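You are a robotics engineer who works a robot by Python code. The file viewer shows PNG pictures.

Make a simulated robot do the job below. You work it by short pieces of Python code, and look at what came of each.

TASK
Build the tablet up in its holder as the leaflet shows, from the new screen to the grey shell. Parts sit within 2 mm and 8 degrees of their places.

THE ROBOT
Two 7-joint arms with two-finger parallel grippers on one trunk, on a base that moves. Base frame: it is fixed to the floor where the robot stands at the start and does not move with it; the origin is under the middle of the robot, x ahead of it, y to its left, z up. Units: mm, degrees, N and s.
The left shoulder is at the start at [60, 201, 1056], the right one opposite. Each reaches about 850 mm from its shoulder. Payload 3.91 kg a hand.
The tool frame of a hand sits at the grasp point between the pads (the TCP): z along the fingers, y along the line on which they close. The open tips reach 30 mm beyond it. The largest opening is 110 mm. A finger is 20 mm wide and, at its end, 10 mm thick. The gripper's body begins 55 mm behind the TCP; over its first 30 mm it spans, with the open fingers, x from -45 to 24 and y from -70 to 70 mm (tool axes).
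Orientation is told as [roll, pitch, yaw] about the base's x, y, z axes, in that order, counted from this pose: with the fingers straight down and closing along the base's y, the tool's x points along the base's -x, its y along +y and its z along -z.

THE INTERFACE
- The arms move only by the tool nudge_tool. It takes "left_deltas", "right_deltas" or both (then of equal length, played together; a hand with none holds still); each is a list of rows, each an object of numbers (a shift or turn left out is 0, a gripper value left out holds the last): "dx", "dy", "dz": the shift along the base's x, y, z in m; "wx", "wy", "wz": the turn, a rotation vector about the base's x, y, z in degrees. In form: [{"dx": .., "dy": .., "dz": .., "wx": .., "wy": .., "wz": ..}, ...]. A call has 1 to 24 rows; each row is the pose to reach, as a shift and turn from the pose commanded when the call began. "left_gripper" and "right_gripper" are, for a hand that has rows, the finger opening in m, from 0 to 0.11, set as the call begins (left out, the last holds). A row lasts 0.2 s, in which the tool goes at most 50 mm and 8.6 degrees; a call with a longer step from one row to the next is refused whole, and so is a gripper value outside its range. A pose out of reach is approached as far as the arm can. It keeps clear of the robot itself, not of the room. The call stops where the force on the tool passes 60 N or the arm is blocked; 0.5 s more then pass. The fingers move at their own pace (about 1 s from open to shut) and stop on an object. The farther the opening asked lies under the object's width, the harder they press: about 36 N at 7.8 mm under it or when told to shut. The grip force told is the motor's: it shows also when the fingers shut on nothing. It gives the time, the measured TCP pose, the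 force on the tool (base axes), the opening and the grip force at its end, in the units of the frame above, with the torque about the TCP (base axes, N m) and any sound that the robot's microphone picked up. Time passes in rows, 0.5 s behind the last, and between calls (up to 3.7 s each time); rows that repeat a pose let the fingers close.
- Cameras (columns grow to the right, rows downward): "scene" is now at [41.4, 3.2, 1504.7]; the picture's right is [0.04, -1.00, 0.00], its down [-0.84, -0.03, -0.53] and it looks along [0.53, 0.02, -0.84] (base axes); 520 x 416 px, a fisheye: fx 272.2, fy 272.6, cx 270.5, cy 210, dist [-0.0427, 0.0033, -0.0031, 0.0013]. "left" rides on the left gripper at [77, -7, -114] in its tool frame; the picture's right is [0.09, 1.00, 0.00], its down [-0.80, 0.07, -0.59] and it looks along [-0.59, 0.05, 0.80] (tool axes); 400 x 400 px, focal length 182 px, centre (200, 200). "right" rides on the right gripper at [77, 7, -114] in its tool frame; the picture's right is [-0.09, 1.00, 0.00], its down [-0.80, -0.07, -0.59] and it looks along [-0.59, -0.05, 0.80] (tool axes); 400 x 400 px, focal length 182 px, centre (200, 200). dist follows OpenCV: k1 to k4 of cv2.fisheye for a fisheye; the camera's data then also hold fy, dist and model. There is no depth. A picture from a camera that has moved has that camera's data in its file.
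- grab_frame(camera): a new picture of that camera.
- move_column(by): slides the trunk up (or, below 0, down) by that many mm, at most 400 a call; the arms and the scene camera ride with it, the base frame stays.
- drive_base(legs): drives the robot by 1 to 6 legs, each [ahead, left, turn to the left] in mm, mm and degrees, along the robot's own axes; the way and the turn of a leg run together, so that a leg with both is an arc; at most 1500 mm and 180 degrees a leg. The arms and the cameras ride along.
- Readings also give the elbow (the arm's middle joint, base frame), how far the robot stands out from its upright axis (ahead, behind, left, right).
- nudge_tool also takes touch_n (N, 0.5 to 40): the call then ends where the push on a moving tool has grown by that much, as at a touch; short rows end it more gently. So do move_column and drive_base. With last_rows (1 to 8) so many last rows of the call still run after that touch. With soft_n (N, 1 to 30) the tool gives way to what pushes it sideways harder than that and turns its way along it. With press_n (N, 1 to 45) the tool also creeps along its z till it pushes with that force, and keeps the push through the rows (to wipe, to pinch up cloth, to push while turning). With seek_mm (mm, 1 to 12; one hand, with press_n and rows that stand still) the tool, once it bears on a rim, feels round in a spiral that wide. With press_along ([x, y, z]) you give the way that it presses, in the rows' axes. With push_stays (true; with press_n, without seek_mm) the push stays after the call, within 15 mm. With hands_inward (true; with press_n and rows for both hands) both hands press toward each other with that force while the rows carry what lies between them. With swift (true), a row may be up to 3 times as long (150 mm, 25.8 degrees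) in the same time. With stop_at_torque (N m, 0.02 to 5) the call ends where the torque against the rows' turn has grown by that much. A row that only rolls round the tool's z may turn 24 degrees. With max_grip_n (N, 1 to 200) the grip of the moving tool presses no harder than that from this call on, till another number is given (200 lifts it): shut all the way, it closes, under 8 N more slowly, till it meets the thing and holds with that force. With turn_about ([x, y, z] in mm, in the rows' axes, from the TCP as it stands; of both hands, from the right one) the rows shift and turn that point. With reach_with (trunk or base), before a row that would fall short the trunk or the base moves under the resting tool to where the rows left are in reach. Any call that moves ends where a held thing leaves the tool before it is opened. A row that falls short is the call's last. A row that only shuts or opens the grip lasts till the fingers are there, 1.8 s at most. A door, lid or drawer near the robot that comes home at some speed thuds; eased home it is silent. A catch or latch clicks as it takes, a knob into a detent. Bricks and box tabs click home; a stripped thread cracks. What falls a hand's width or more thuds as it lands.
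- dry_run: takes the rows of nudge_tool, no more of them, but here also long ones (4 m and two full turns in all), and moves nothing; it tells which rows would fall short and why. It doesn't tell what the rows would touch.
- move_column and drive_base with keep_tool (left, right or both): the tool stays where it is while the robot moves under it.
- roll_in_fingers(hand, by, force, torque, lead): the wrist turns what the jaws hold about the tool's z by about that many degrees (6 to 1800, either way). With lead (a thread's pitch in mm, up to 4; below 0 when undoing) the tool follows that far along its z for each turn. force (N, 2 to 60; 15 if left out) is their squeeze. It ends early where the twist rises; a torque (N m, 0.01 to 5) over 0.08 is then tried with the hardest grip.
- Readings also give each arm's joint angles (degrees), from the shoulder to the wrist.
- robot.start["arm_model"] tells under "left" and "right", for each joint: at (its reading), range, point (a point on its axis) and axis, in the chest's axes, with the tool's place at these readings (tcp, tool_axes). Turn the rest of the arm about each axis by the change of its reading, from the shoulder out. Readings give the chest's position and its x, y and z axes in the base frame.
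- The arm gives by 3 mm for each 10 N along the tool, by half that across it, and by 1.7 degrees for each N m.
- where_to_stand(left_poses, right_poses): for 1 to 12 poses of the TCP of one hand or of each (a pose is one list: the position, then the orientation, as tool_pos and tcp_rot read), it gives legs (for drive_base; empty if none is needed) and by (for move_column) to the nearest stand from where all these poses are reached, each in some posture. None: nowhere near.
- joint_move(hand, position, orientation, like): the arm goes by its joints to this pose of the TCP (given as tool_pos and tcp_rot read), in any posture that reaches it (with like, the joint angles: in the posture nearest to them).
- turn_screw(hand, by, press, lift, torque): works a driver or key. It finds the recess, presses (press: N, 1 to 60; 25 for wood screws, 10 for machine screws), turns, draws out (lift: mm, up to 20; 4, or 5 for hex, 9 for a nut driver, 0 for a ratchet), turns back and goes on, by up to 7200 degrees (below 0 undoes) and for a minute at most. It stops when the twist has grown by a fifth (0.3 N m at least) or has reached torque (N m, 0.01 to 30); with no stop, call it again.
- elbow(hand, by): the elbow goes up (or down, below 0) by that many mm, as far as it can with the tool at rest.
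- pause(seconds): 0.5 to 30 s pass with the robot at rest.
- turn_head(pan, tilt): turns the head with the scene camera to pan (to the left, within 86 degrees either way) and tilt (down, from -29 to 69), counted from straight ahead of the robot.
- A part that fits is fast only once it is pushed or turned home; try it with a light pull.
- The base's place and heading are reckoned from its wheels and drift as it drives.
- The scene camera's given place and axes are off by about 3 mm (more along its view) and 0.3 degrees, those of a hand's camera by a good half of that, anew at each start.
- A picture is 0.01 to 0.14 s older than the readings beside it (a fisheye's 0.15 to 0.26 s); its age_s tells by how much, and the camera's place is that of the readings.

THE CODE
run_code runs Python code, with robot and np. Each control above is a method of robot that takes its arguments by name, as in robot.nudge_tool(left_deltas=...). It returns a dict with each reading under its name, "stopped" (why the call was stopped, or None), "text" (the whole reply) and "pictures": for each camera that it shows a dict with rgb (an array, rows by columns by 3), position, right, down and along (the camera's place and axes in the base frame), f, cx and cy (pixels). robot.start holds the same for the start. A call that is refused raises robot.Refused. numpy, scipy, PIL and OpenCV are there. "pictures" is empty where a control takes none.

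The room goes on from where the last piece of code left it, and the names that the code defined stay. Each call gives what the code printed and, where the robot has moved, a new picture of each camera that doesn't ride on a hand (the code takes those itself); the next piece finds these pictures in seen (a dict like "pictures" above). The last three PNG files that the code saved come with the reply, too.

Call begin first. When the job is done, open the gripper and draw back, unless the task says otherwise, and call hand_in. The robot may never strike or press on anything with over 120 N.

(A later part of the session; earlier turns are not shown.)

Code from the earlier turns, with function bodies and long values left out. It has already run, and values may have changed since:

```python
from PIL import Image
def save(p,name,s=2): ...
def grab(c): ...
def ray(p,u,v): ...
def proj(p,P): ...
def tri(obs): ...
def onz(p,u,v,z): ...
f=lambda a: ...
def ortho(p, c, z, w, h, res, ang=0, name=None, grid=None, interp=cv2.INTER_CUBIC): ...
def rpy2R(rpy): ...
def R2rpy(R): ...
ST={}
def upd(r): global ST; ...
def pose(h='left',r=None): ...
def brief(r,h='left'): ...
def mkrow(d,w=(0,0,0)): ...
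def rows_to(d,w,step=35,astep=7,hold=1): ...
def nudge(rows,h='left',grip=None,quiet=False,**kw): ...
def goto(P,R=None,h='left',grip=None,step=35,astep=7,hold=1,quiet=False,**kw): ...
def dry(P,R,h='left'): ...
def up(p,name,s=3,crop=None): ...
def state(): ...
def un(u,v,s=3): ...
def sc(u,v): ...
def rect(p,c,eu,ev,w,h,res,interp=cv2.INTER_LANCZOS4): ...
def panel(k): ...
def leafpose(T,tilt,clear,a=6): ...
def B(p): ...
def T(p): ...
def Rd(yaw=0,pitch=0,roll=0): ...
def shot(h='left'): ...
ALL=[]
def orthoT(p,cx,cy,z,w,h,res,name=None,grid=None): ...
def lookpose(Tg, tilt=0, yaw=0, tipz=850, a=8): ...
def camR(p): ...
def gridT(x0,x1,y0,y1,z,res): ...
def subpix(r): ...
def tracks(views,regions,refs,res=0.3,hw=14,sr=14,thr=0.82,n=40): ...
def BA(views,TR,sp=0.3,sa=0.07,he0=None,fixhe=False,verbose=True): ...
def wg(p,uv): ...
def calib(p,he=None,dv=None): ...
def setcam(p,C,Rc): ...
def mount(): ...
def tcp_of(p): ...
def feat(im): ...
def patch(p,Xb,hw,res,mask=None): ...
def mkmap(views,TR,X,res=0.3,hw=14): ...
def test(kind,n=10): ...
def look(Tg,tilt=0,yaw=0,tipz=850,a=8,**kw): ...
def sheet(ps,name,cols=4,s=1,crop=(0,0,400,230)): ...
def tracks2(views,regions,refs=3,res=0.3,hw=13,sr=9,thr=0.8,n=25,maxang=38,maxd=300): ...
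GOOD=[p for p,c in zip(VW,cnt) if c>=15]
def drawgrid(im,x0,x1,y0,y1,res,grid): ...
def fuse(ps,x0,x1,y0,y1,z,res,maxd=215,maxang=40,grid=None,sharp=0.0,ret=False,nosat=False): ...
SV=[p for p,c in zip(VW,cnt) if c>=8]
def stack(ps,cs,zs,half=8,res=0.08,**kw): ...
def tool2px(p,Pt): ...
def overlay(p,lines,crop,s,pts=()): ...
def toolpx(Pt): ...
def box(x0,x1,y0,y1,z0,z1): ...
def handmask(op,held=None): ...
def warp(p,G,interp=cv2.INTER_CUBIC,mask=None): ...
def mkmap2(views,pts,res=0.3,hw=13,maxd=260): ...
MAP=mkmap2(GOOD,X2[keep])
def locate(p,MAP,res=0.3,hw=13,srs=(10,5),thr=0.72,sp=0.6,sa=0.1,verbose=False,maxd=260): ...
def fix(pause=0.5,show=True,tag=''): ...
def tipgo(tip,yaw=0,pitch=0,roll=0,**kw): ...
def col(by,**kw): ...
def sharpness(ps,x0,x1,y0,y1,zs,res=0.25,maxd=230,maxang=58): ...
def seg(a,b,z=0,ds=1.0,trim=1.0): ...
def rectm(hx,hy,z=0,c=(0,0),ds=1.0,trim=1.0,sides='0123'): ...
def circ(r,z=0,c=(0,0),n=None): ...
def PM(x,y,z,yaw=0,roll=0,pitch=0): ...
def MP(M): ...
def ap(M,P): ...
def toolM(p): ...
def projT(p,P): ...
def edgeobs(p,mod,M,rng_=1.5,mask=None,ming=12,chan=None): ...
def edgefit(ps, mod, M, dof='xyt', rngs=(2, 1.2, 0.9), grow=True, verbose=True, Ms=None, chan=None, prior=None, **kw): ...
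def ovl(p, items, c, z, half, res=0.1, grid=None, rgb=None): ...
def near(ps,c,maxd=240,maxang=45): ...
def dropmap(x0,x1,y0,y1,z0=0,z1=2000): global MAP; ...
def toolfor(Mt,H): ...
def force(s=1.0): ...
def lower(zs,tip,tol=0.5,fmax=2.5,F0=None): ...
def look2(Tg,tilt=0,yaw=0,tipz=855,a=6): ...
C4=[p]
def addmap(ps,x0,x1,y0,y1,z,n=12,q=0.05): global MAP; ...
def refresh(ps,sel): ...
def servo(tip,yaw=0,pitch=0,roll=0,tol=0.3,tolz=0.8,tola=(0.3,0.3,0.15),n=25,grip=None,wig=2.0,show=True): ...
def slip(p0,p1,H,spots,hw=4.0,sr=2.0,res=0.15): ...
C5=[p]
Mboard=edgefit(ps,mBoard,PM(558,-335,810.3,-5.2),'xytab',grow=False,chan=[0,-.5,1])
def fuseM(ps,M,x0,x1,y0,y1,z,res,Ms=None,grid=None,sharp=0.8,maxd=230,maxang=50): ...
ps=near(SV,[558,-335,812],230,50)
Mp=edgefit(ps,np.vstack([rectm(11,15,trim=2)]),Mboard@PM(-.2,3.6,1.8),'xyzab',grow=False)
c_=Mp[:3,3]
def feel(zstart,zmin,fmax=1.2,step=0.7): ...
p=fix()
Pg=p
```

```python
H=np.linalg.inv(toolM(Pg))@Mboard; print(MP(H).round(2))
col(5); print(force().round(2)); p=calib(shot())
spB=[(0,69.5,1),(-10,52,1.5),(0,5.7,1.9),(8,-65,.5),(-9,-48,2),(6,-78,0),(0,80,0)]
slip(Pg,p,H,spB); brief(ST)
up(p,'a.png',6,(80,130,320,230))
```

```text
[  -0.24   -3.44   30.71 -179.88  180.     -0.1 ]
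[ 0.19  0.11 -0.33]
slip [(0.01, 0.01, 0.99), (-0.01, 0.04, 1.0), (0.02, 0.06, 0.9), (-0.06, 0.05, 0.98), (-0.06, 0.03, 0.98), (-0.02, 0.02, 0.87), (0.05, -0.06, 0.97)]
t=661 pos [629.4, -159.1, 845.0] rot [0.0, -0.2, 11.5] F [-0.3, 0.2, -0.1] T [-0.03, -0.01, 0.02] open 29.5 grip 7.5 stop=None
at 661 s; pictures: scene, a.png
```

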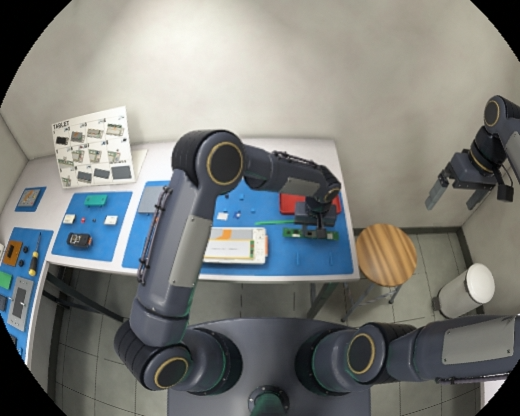

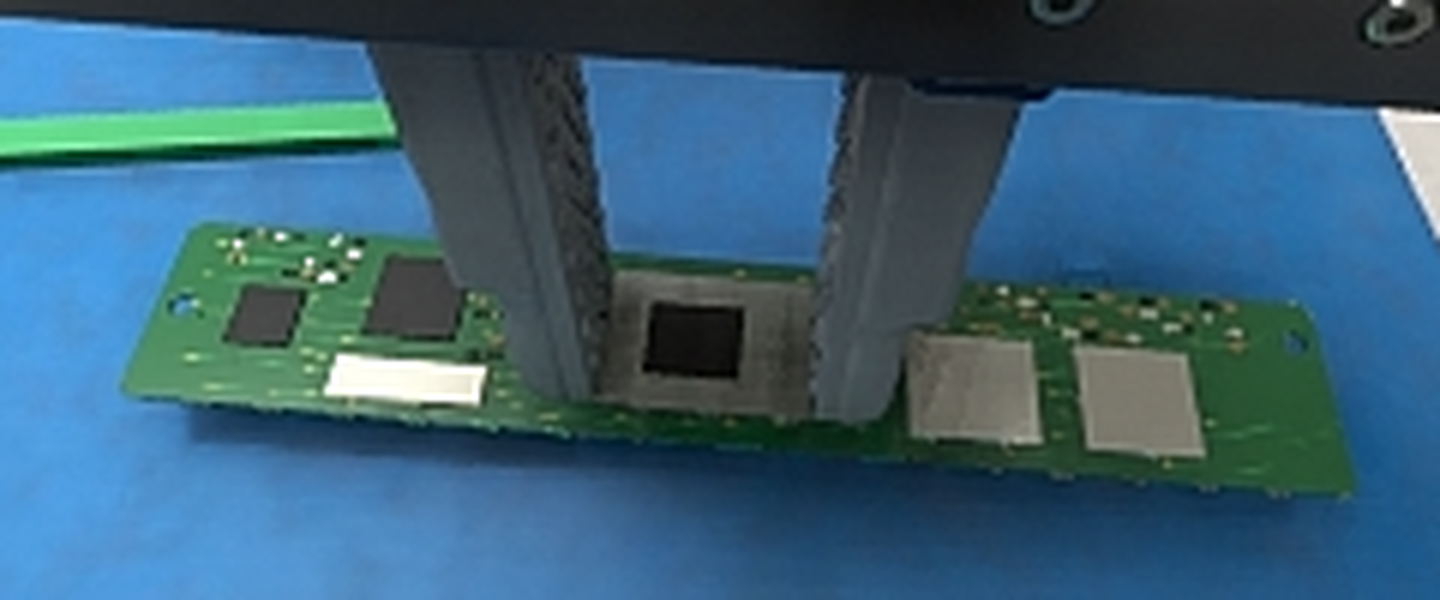

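```python
dropmap(525,592,-428,-243,807,820)
FA=GOOD+C4+C5
a=stack(FA,[(549.7,0.3),(557.2,-165.1)],[831,831.7,832.4,833.1,833.8,834.5,835.2],half=4.5,res=0.04,maxd=200,grid=1,maxang=60)
Image.fromarray(a).save('a.png')
Image.fromarray(np.hstack([fuseM(SV,Mboard,c[0]-4.5,c[0]+4.5,c[1]-4.5,c[1]+4.5,z,0.04,grid=1,maxd=210,maxang=45) for c in [(0,83.3),(8,-82.4)] for z in (-0.6,0,0.6)])).save('b.png')
```

```text
map 201 133
at 661 s; pictures: a.png, b.png
```

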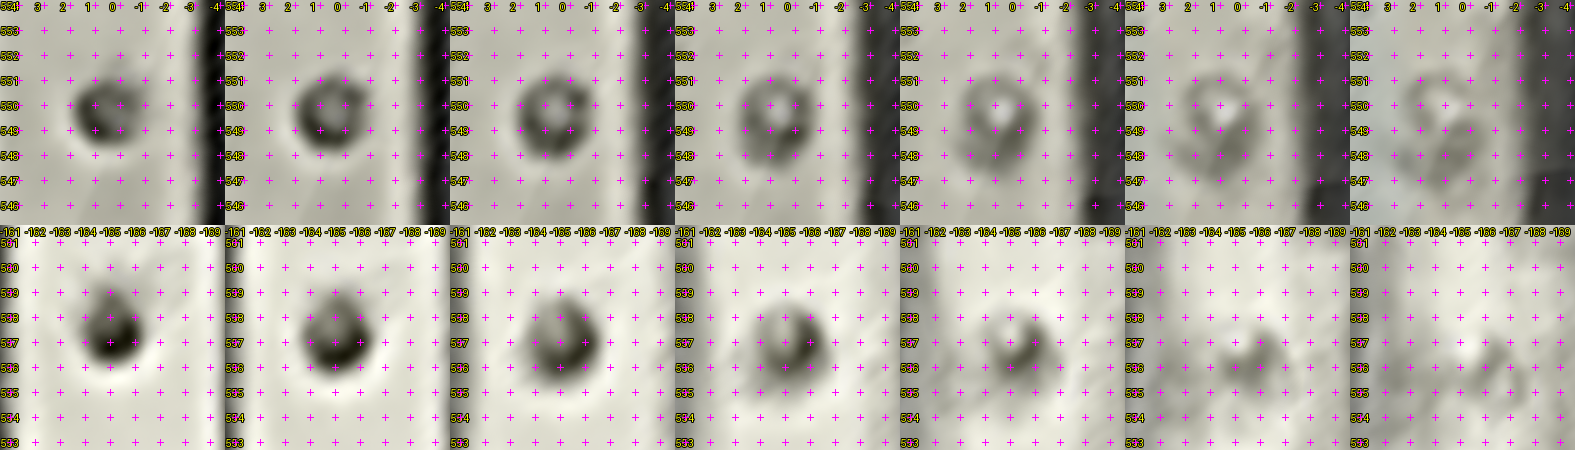

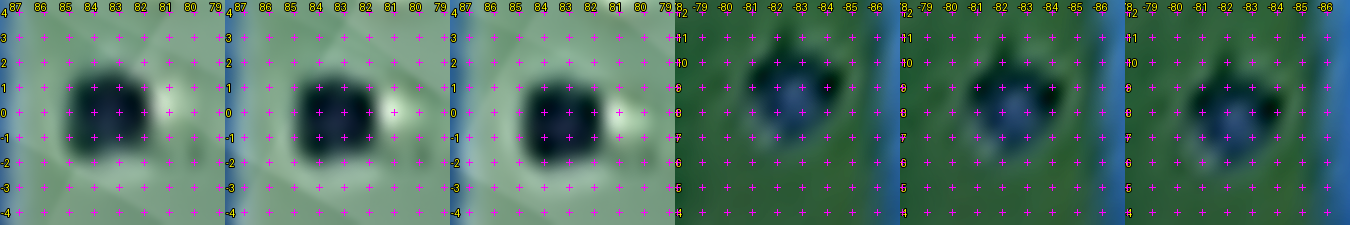

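```python
HELD=ap(H,box(-16.5,16.5,-88,88,-1.5,2.5))
Mt=PM(549.72,-82.75,810.3+21.25,-0.2)
tip,e=toolfor(Mt,H); print(tip,e)
tipgo([559.2,-332,856],yaw=-5,quiet=True,step=10)
tipgo([tip[0],tip[1],856],yaw=e[2],quiet=True,step=18)
tipgo([tip[0],tip[1],842],yaw=e[2],quiet=True,step=7)
p=servo([tip[0],tip[1],837.3],roll=e[0],pitch=e[1],yaw=e[2],tol=0.25,tolz=0.6,tola=(.2,.3,.12))
slip(Pg,p,H,spB)
Mnow=toolM(p)@H; print(MP(Mnow).round(2), ap(Mnow,[(-.35,83.35,0),(7.9,-82.4,0)]).round(2))
up(p,'a.png',6,(70,90,330,230))
```

```text
[549.48242654 -79.30999919 832.25831822] [ 0.00441452 -0.10227286 -0.07694213]
servo it 18 n 39 e 0.14 tip [549.52 -79.53 837.07] err [-0.04  0.22  0.23] [ 0.04 -0.11 -0.01] F [ 0.  -1.  -0.9] open 29.5
slip [(0.01, -0.0, 0.99), (0.07, -0.12, 0.98), (-0.07, 0.34, 0.83), (-0.08, 0.08, 0.97), (-0.03, 0.03, 0.98), (-0.03, 0.04, 0.83), (0.15, 0.16, 0.74)]
[549.76 -82.97 836.36  -0.14   0.04  -0.01] [[ 549.61    0.38  836.41]
 [ 557.46 -165.39  836.3 ]]
at 686 s; pictures: scene, a.png
```

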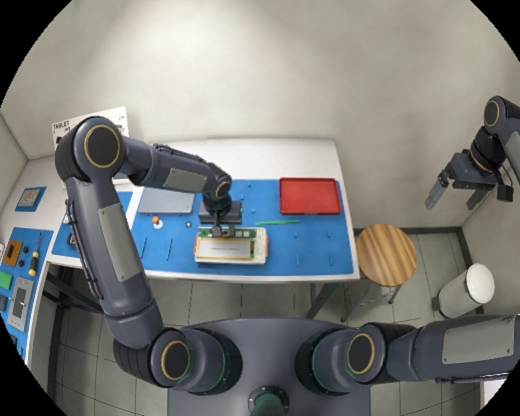

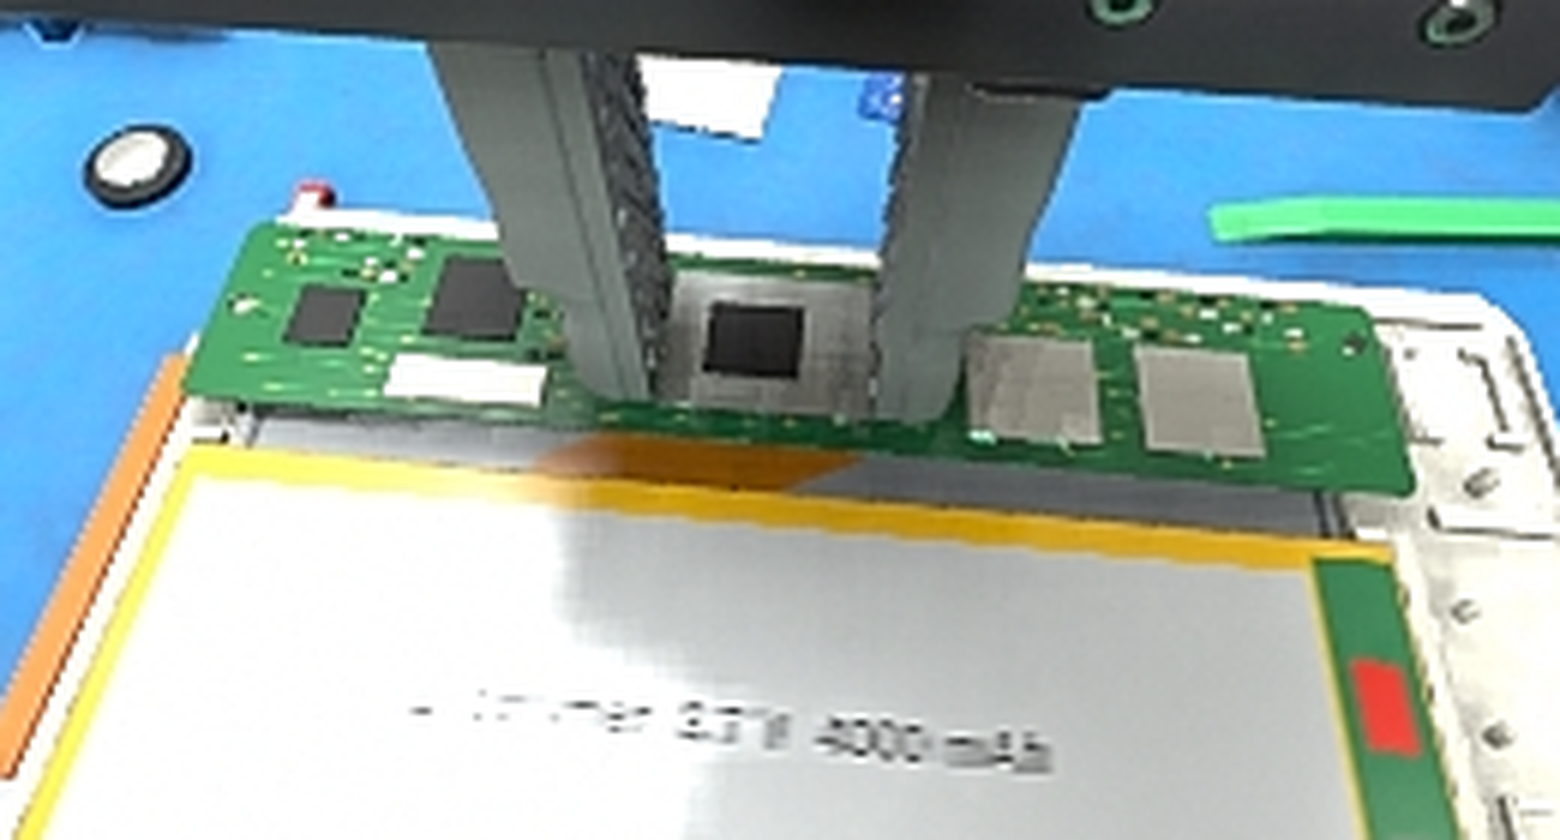

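```python
def lower2(zs,tip,H,spots,P0,tol=0.6,fmax=1.5,smax=0.4):
    F0=force(); p=fix(pause=0,show=False)
    for z in zs:
        r=col(z-p['tip'][2],touch_n=3); F=force(0.8)-F0; p=fix(pause=0,show=False); er=p['tip'][:2]-tip[:2]
        print(' want z %.1f'%z,'tip',p['tip'].round(2),'err',er.round(2),R2rpy(p['R']).round(2),'dF',F.round(1),'n',p['nloc'],'open',p['open'])
        s=slip(P0,p,H,spots); bad=any(v is None or max(abs(v[0]),abs(v[1]))>smax for v in s)
        if r['stopped'] or abs(F[2])>fmax or abs(er).max()>tol or bad: break
    return p
Ph=p; spB=[(0,69.5,1),(-10,52,1.5),(8,-65,.5),(-9,-48,2)]
p=lower2([835.0,833.7,832.7],tip,H,spB,Ph,tol=0.65)
up(p,'a.png',6,(70,90,330,230))
```

```text
want z 835.0 tip [549.22 -79.28 834.81] err [-0.26  0.03] [ 0.02 -0.11  0.02] dF [-0.  -0.1 -0.3] n 42 open 29.5
slip [(0.02, -0.02, 0.99), (-0.01, 0.12, 0.99), (-0.0, -0.0, 1.0), (0.0, -0.0, 1.0)]
 want z 833.7 tip [549.05 -79.25 833.92] err [-0.44  0.06] [ 0.   -0.08 -0.01] dF [ 0.1 -0.2  0.1] n 42 open 29.5
slip [(0.4, 0.08, 0.93), None, (-0.35, 0.21, 0.93), (-0.34, 0.12, 0.94)]
at 690 s; pictures: scene, a.png
```

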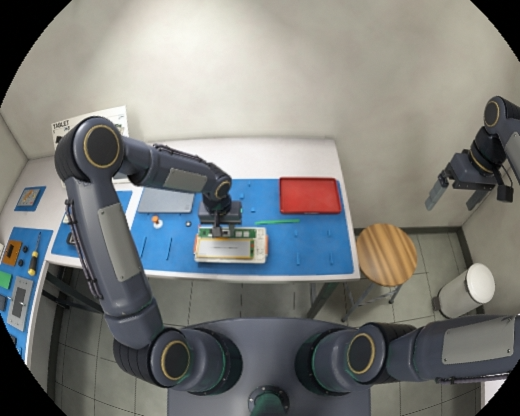

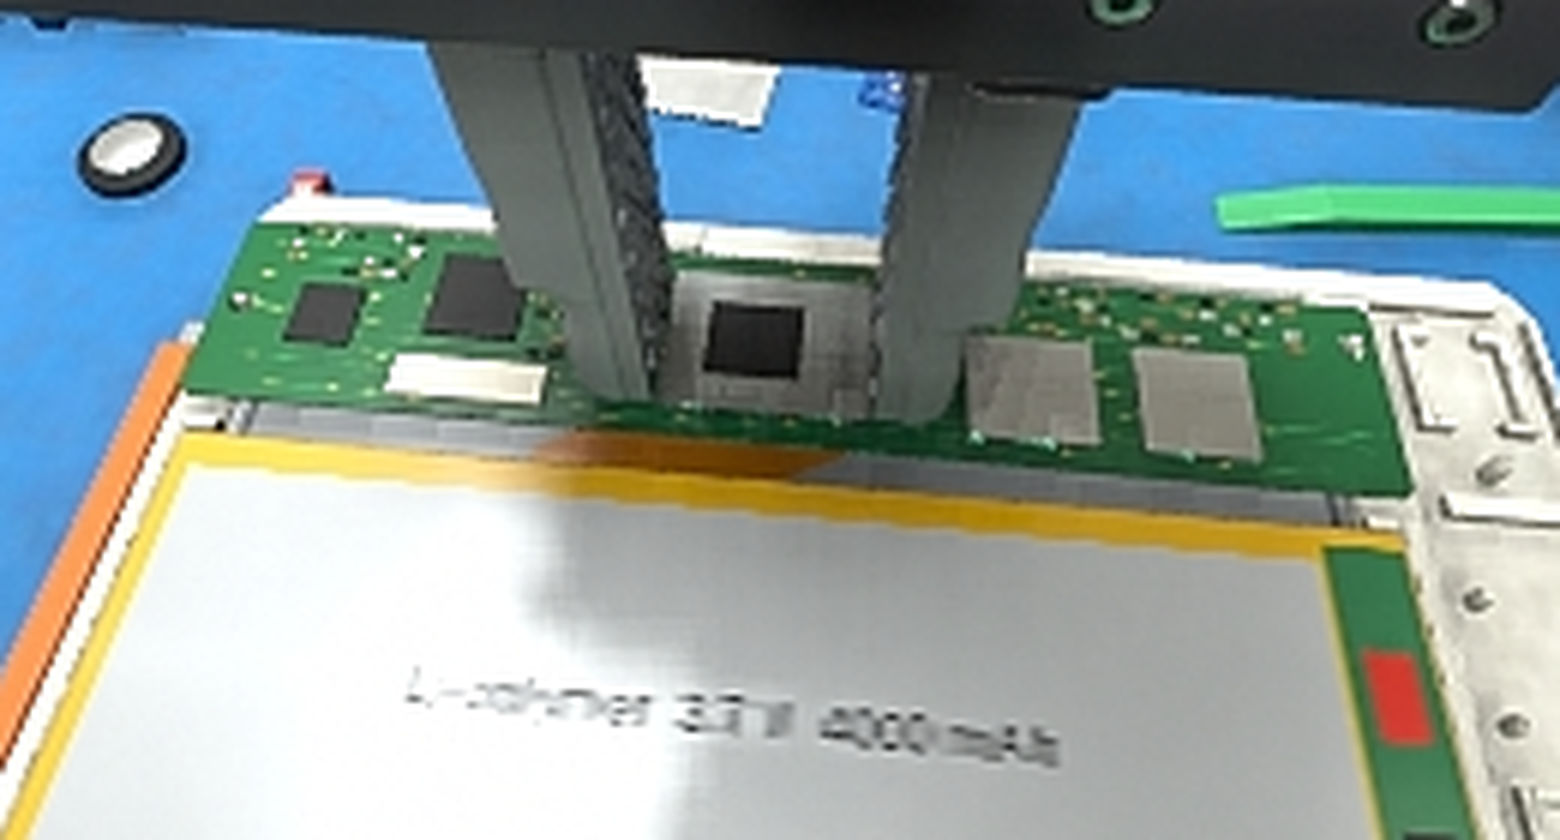

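```python
def pin(c,z0,z1,r): return np.vstack([circ(r,z0,c,16)[:,:3],[[c[0],c[1],z1]]])
Mnow=toolM(p)@H
ims=[ovl(p,[(np.array([[*c,834.3]]),(255,0,0)),(ap(Mnow,circ(1.65,0.6,h,16)[:,:3]),(255,255,0))],c,834,9,0.035) for c,h in [((549.7,.5),(-.35,83.35)),((557.35,-165.05),(7.9,-82.4))]]
Image.fromarray(np.hstack(ims)).save('a.png')
```

```text
at 690 s; pictures: a.png
```

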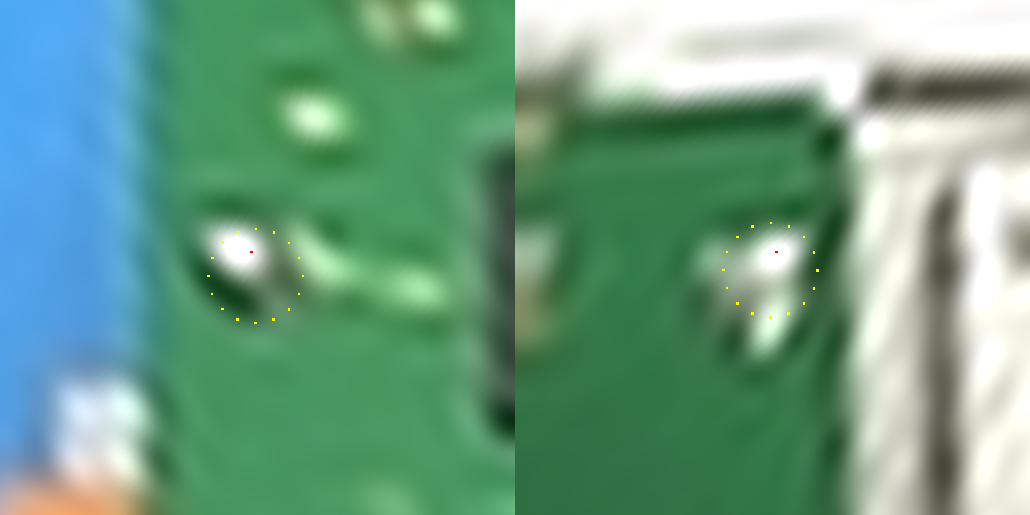

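```python
r=nudge([mkrow((0,0,0))]*5,grip=34); p=fix(); 
up(p,'a.png',6,(70,90,330,230))
p=feel(833,831.2,fmax=5,step=0.9)
up(p,'b.png',6,(70,90,330,230))
```

```text
t=692 pos [549.5, 79.3, 864.2] rot [0.3, 0.1, 16.4] F [-0.7, 0.5, -0.1] T [-0.04, -0.03, 0.0] open 35.4 grip 0.0 stop=None left joints allow a turn about the tool's z of: [240.0, -210.0]
 n 40 e 0.15 tip [549.33 -79.64 833.42] [ 0.16  0.17 -0.03] read [549.3 -79.5 833.7] F [-0.9  0.2  0.5] open 35.4
 tip [549.65 -78.78 834.02] [ 0.43 -0.12 -0.01] dF [-0.3 -0.2 -0.2] Tq [ 0.06 -0.02 -0.03] n 44
 tip [549.36 -79.27 833.11] [ 0.36 -0.09 -0.03] dF [-0.2 -0.3 -0.4] Tq [-0.03 -0.01 -0.02] n 41
 tip [549.32 -79.05 832.73] [ 0.32 -0.12 -0.03] dF [0.1 0.8 2. ] Tq [ 0.02 -0.01 -0.02] n 43
 tip [549.31 -79.12 832.61] [ 0.3  -0.12 -0.05] dF [0.  1.1 4.3] Tq [-0.01  0.03  0.  ] n 40
 tip [549.33 -79.19 832.46] [ 0.23 -0.1  -0.06] dF [-0.5  1.5  7.2] Tq [-0.09 -0.   -0.02] n 41
at 700 s; pictures: scene, a.png, b.png
```

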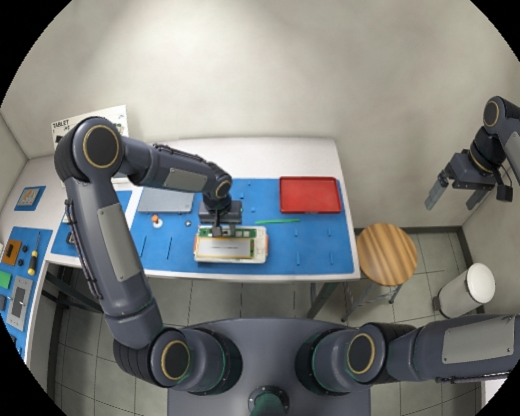

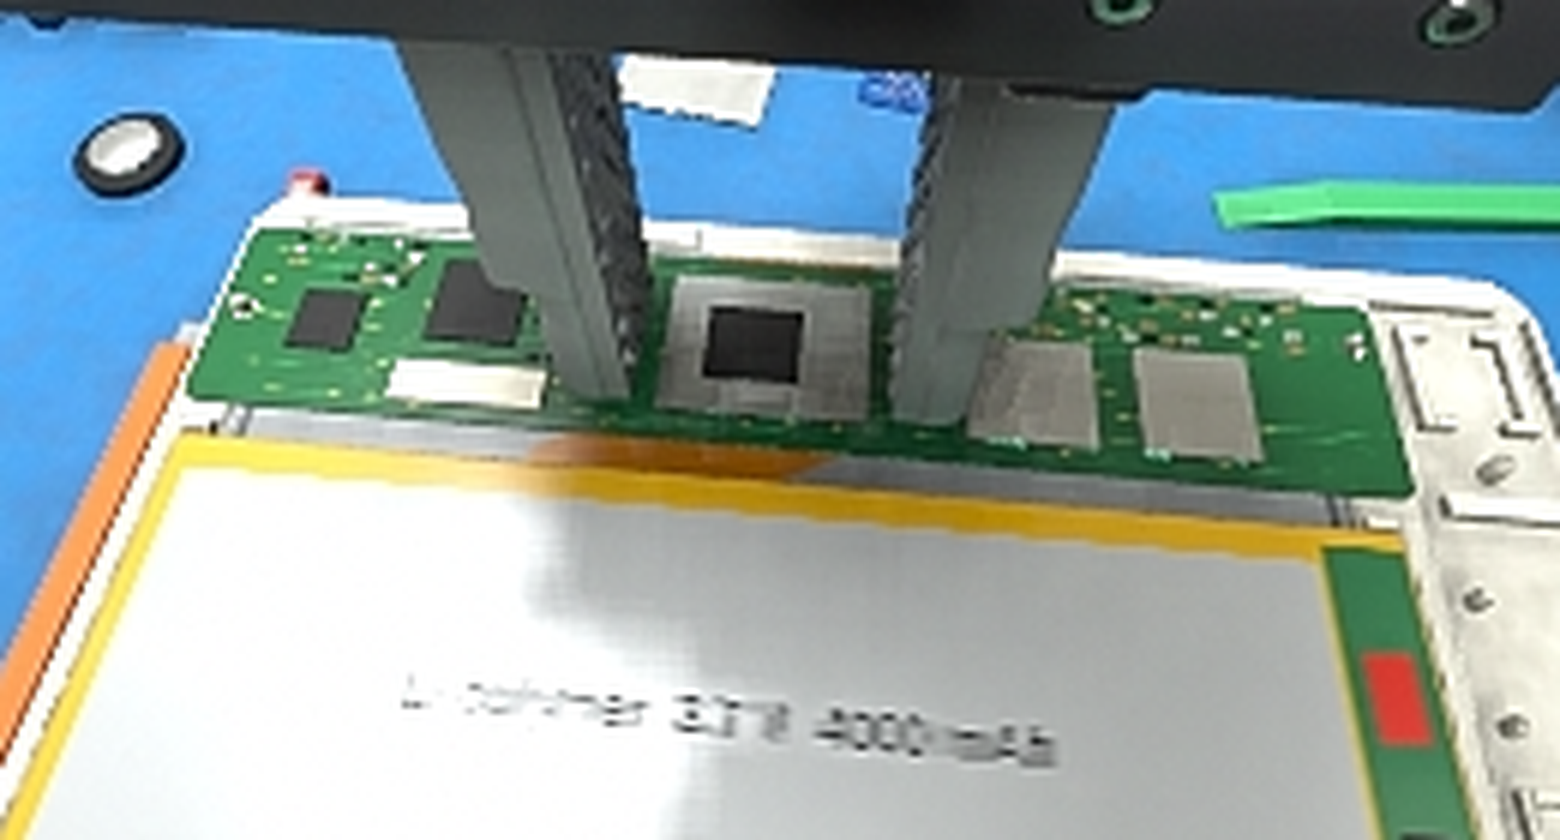

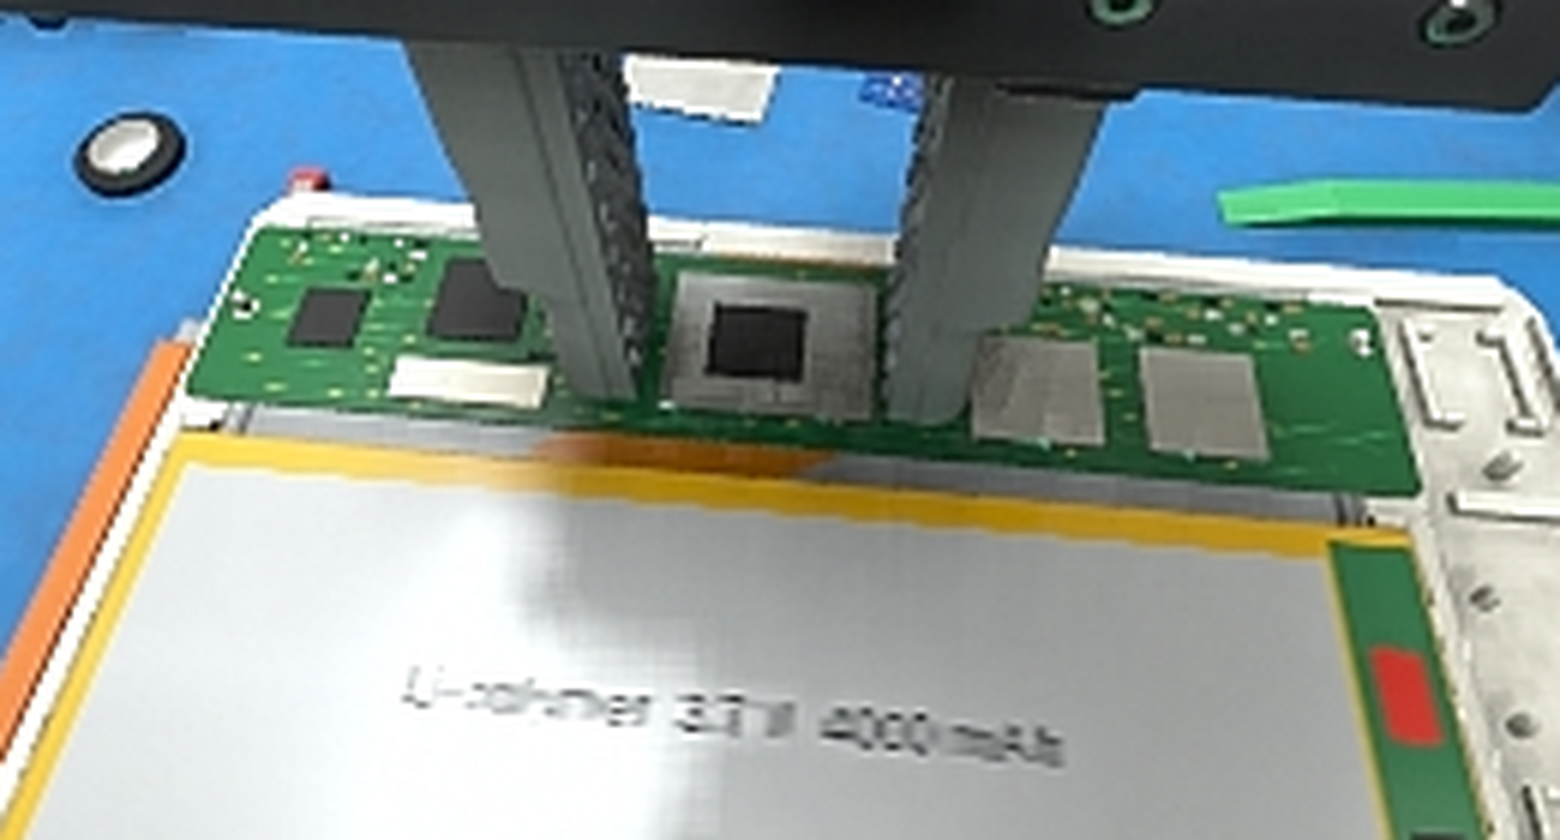

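```python
HELD=None
col(25); dropmap(530,570,-172,8,825,840); nudge([mkrow((0,0,0))]*6,grip=110,quiet=True)
C6=[]
for tg,ti,ya,tz in [([545,-80,832],0,0,858),([545,-80,832],25,0,858),([545,-150,831],25,0,858),([540,-160,831],0,40,858),([545,-130,831],20,80,858),([545,-60,831],0,90,858),([545,-20,831],0,40,858),([545,-40,831],0,-50,858),([545,-130,831],20,-70,858),([535,-170,831],0,0,856)]:
    C6.append(look2(tg,ti,ya,tz))
print(ST['left_joint angles'])
mTop=np.vstack([rectm(6,7,1.95,(-0.05,5.7)),rectm(11,15,1.9,(-0.2,3.7),trim=2),rectm(5,5,1.0,(-1.3,69.6)),rectm(7,7,1.0,(3.7,47.6)),rectm(8,9,2.1,(-4,-34.7)),rectm(8,8,2.1,(-4,-57.6))])
M0=edgefit(near(SV,[558,-335,812],230,40),mTop,Mboard,'xytzrp',grow=False)
M1=edgefit(near(C6,[550,-82,833],240,50),mTop,PM(549.7,-82.75,831.8,-.2),'xytzrp',grow=False)
Mboard2=M1@np.linalg.inv(M0)@Mboard; print(MP(Mboard2).round(2))
Image.fromarray(fuse(C6,450,580,-205,20,832.8,0.15,maxang=45,maxd=210,grid=10,sharp=0.8,nosat=True)).save('a.png')
```

```text
map 133 129
 n 54 e 0.16 tip [604.77 -72.94 860.64] [ 0.02  0.21 -0.02] read [604.9 -73.4 860.8] F [-0.2 -0.4  0.2] open 110.0
 n 52 e 0.13 tip [598.91 -73.49 859.58] [ -0.05 -25.01   0.02] read [599.5 -72.7 858.8] F [ 0.3  0.6 -0.2] open 110.0
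 n 36 e 0.15 tip [ 596.61 -144.88  863.76] [  0.01 -25.     0.05] read [ 596.7 -144.6  863.3] F [ 0.3 -0.6  0. ] open 110.0
 n 38 e 0.13 tip [ 580.03 -115.44  856.7 ] [ 0.11  0.24 39.98] read [ 580.  -116.2  856.5] F [-0.7  0.4  0.7] open 110.0
 n 36 e 0.11 tip [546.42 -75.44 861.49] [  0.05 -19.94  79.87] read [546.3 -76.7 862.1] F [-0.8 -0.4 -0.6] open 110.0
 n 34 e 0.15 tip [540.1    2.09 856.94] [-0.23 -0.03 90.17] read [541.5   0.2 857.4] F [1. 0. 0.] open 110.0
 n 42 e 0.16 tip [584.19  24.22 857.65] [ 0.1   0.35 39.71] read [585.1  23.  858.3] F [ 0.1  0.3 -0.3] open 110.0
 n 71 e 0.14 tip [587.41 -81.05 857.34] [ -0.32  -0.26 -50.08] read [588.9 -81.  857.4] F [0.5 0.4 0.6] open 110.0
 n 50 e 0.17 tip [ 569.45 -179.21  863.39] [  0.4  -20.04 -69.94] read [ 569.9 -177.7  862.6] F [-0.3 -0.2 -1.2] open 110.0
 n 44 e 0.13 tip [ 592.42 -163.83  855.2 ] [-0.13 -0.07 -0.24] read [ 591.5 -163.6  853.9] F [ 0.1 -0.9  0.1] open 110.0
[-16.4, 53.1, 4.4, 92.8, -32.3, 45.7, 44.0]
  fit n 3244 mad 0.14 {} [ 559.05 -335.52  810.22   -5.08    0.02   -0.5 ]
  fit n 2792 mad 0.12 {} [549.19 -82.88 831.81  -0.3   -0.03   0.09]
[549.28 -82.97 831.88  -0.25  -0.06   0.59]
at 732 s; pictures: scene, a.png
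```

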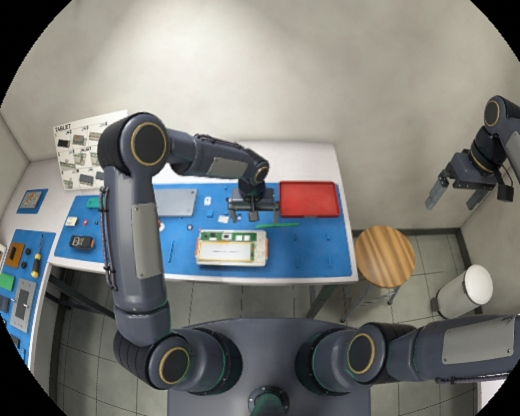

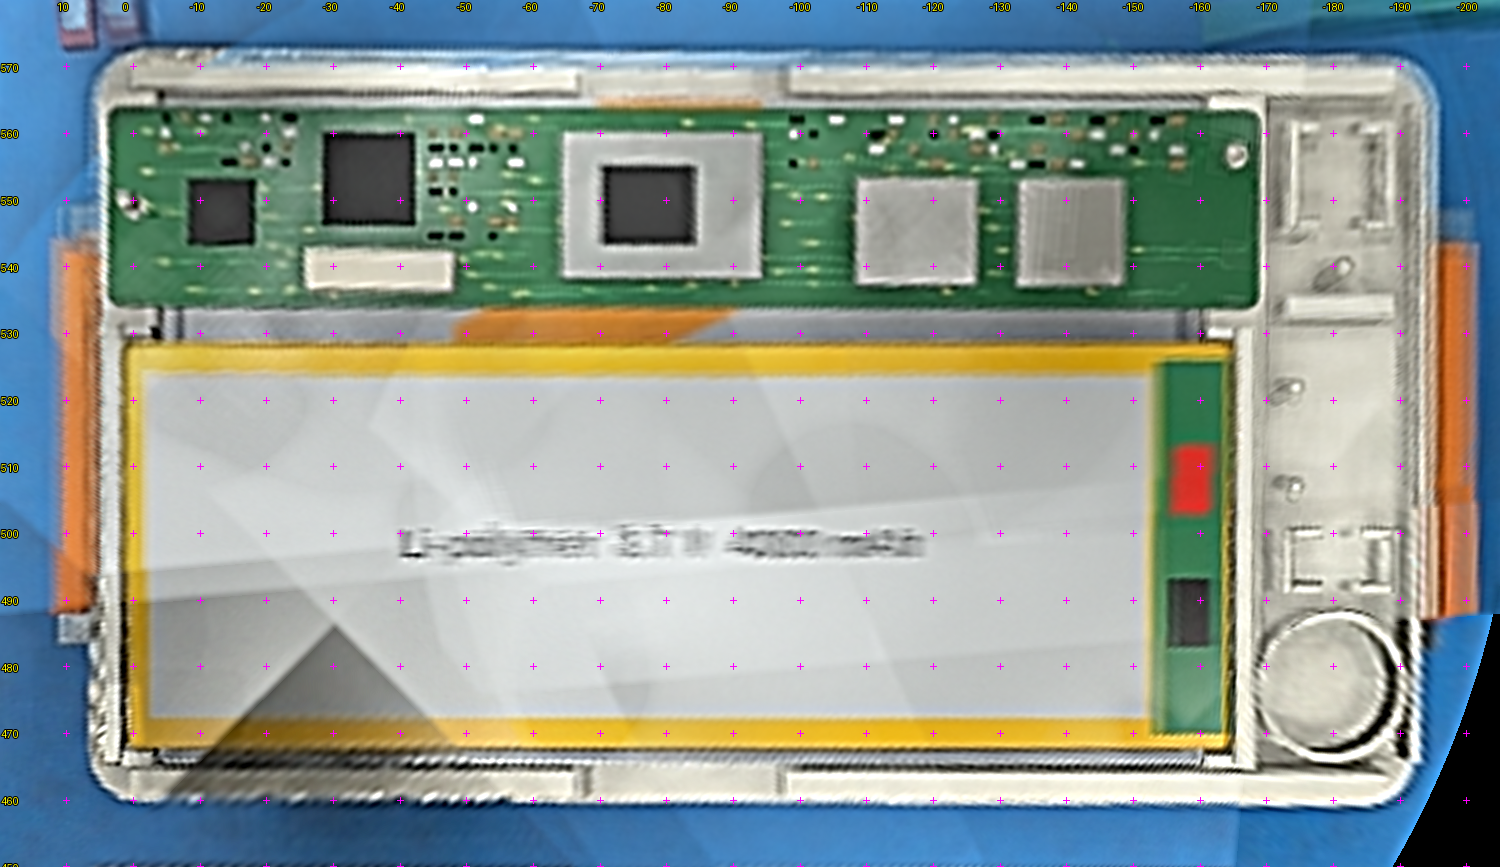

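```python
def addpts(ps,M,L):
    global MAP
    m=mkmap2(ps,[B(ap(M,q)) for q in L]); MAP+=m; print('added',len(m))
Mb=PM(549.2,-82.9,831.82,-0.27)
addpts(C6,Mb,[(-1.3+a*5,69.6+b*5,1.0) for a in(1,-1) for b in(1,-1)]+[(3.7+a*7,47.6+b*7,1.0) for a in(1,-1) for b in(1,-1)]+[(-4+a*8,-34.7+b*9,2.1) for a in(1,-1) for b in(1,-1)]+[(-4+a*8,-57.6+b*8,2.1) for a in(1,-1) for b in(1,-1)]+[(-10,56,1.8),(-10,35,1.8)])
addmap(C6,554,563,-160,-98,832.9,12); addmap(C6,543,563,-60,-44,832.9,5); addmap(C6,554,563,-26,-3,832.9,4)
refresh(C6,lambda t:455<t[0]<575 and -210<t[1]<-168 and t[2]>822)
ps=near(SV,[629,-57,803.5],230,35); print(len(ps))
mSh=rectm(12.2,16.2,trim=2)
Msh=edgefit(ps,mSh,PM(628.8,-56.8,803.5,-8),'xytab',grow=False,chan=[-1,0,0])
Msh2=edgefit(near(SV,[629,-57,803.5],230,55),mSh,Msh,'xytzab',grow=False,chan=[-1,0,0])
c_=Msh[:3,3]; ya=MP(Msh)[3]
tipgo([c_[0],c_[1],860],yaw=ya,quiet=True,grip=38)
tipgo([c_[0],c_[1],818],yaw=ya,quiet=True,step=12)
p=servo([c_[0],c_[1],808],yaw=ya,tol=(0.5,0.4),tola=(.15,.15,.3)); print(ST['left_joint angles'])
up(p,'a.png',6,(90,100,310,230))
```

```text
added 18
added 12
added 5
added 4
refreshed 35
9
  fit n 540 mad 0.12 {'a': -0.09, 'b': -0.08} [629.48 -56.69 803.5   -7.98   0.     0.  ]
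  fit n 1228 mad 0.12 {'a': -0.05, 'b': -0.11} [629.44 -56.65 803.59  -8.05   0.     0.  ]
servo it 5 n 49 e 0.21 tip [629.43 -56.61 807.22] err [ 0.06 -0.08  0.78] [ 0.   -0.06 -7.94] F [ 0.1  1.  -0.2] open 37.8
[-1.2, 55.6, 4.3, 89.2, -36.5, 42.5, 24.3]
at 741 s; pictures: scene, a.png
```

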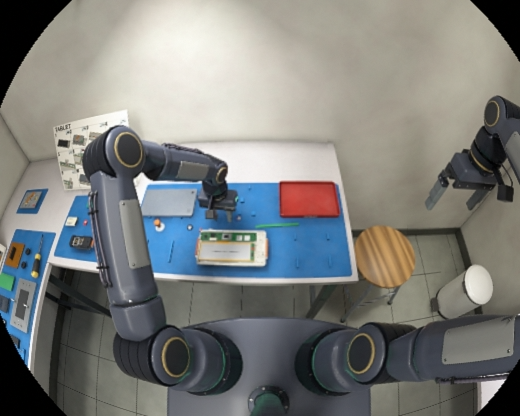

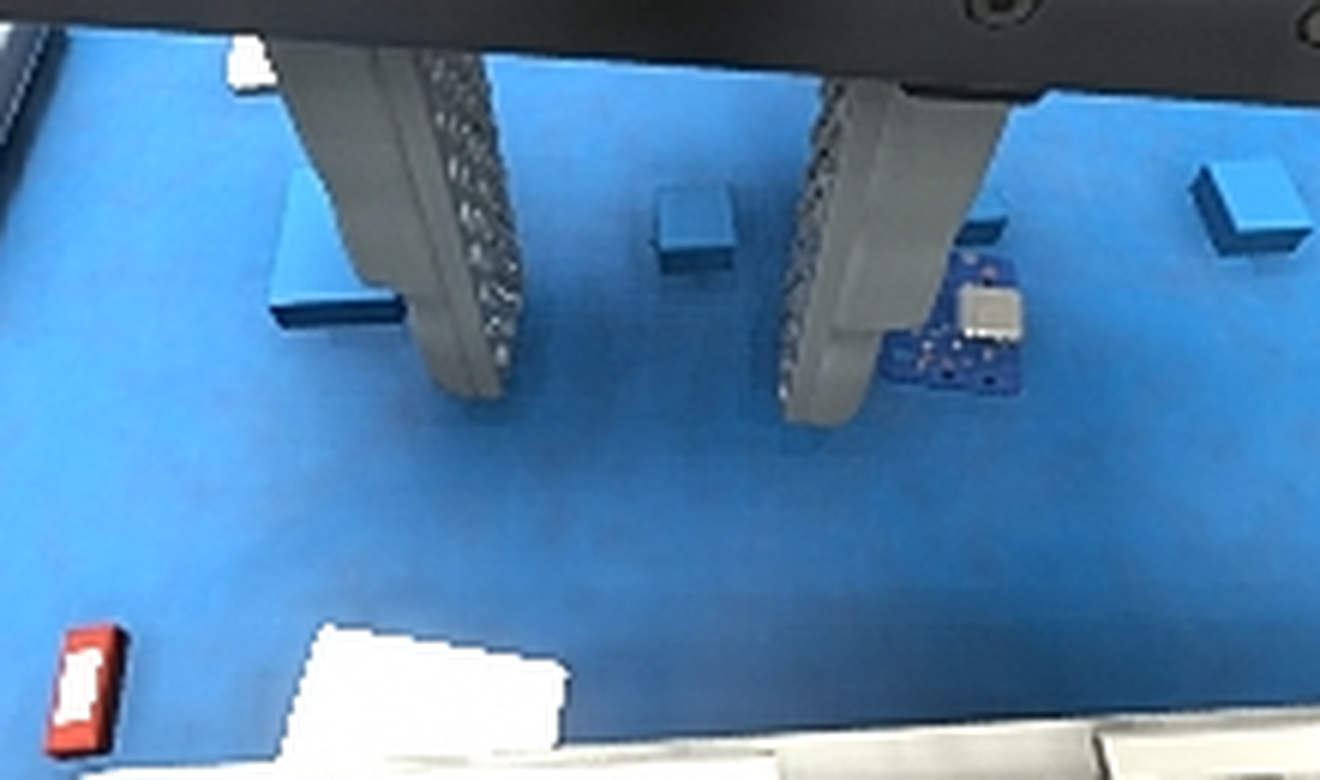

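```python
L=ALL[-17:]
ims=[drawgrid(warp(q,gridT(555,665,-110,10,803.5,0.4))[0],555,665,-110,10,0.4,20) for q in L]
for q in L: print(T(q['tcp']).round(1),q['open'],np.round(q['rpy'],1))
while len(ims)%5: ims.append(ims[0]*0)
Image.fromarray(np.vstack([np.hstack(ims[i:i+5]) for i in range(0,len(ims),5)])).save('a.png')
up(p,'b.png',3)
```

```text
[550.  -79.7 861.7] 33.9 [ 0.4 -0.2 16.4]
[605.  -73.4 890.8] 110.0 [ 0.1  0.1 16.4]
[586.9 -72.7 886. ] 110.0 [  0.  -25.2  16.5]
[ 584.  -144.6  890.5] 110.0 [  0.  -25.2  16.4]
[ 580.1 -116.1  886.5] 110.0 [ 0.   0.2 56.5]
[544.6 -86.8 890.3] 110.0 [  0.1 -20.   96.2]
[541.4   0.2 887.4] 110.0 [ -0.1  -0.2 106.6]
[585.2  23.1 888.3] 110.0 [ 0.2  0.3 56.1]
[589.  -80.8 887.4] 110.0 [ -0.2  -0.2 -33.7]
[ 566.2 -168.1  890.8] 110.0 [  0.5 -20.  -53.5]
[ 591.5 -163.6  883.9] 110.0 [-0.1 -0.2 16.2]
[630.5 -56.2 848.6] 46.9 [0.1 0.3 8.4]
[631.1 -55.2 839.6] 37.8 [ 0.2 -0.1  8.5]
[630.8 -55.2 839.2] 37.8 [ 0.2 -0.1  8.5]
[629.1 -55.  836.4] 37.8 [ 0.2 -0.1  8.5]
[630.3 -55.4 838.8] 37.8 [ 0.2 -0.1  8.5]
[629.5 -56.3 837. ] 37.8 [ 0.3 -0.1  8.5]
at 741 s; pictures: a.png, b.png
```

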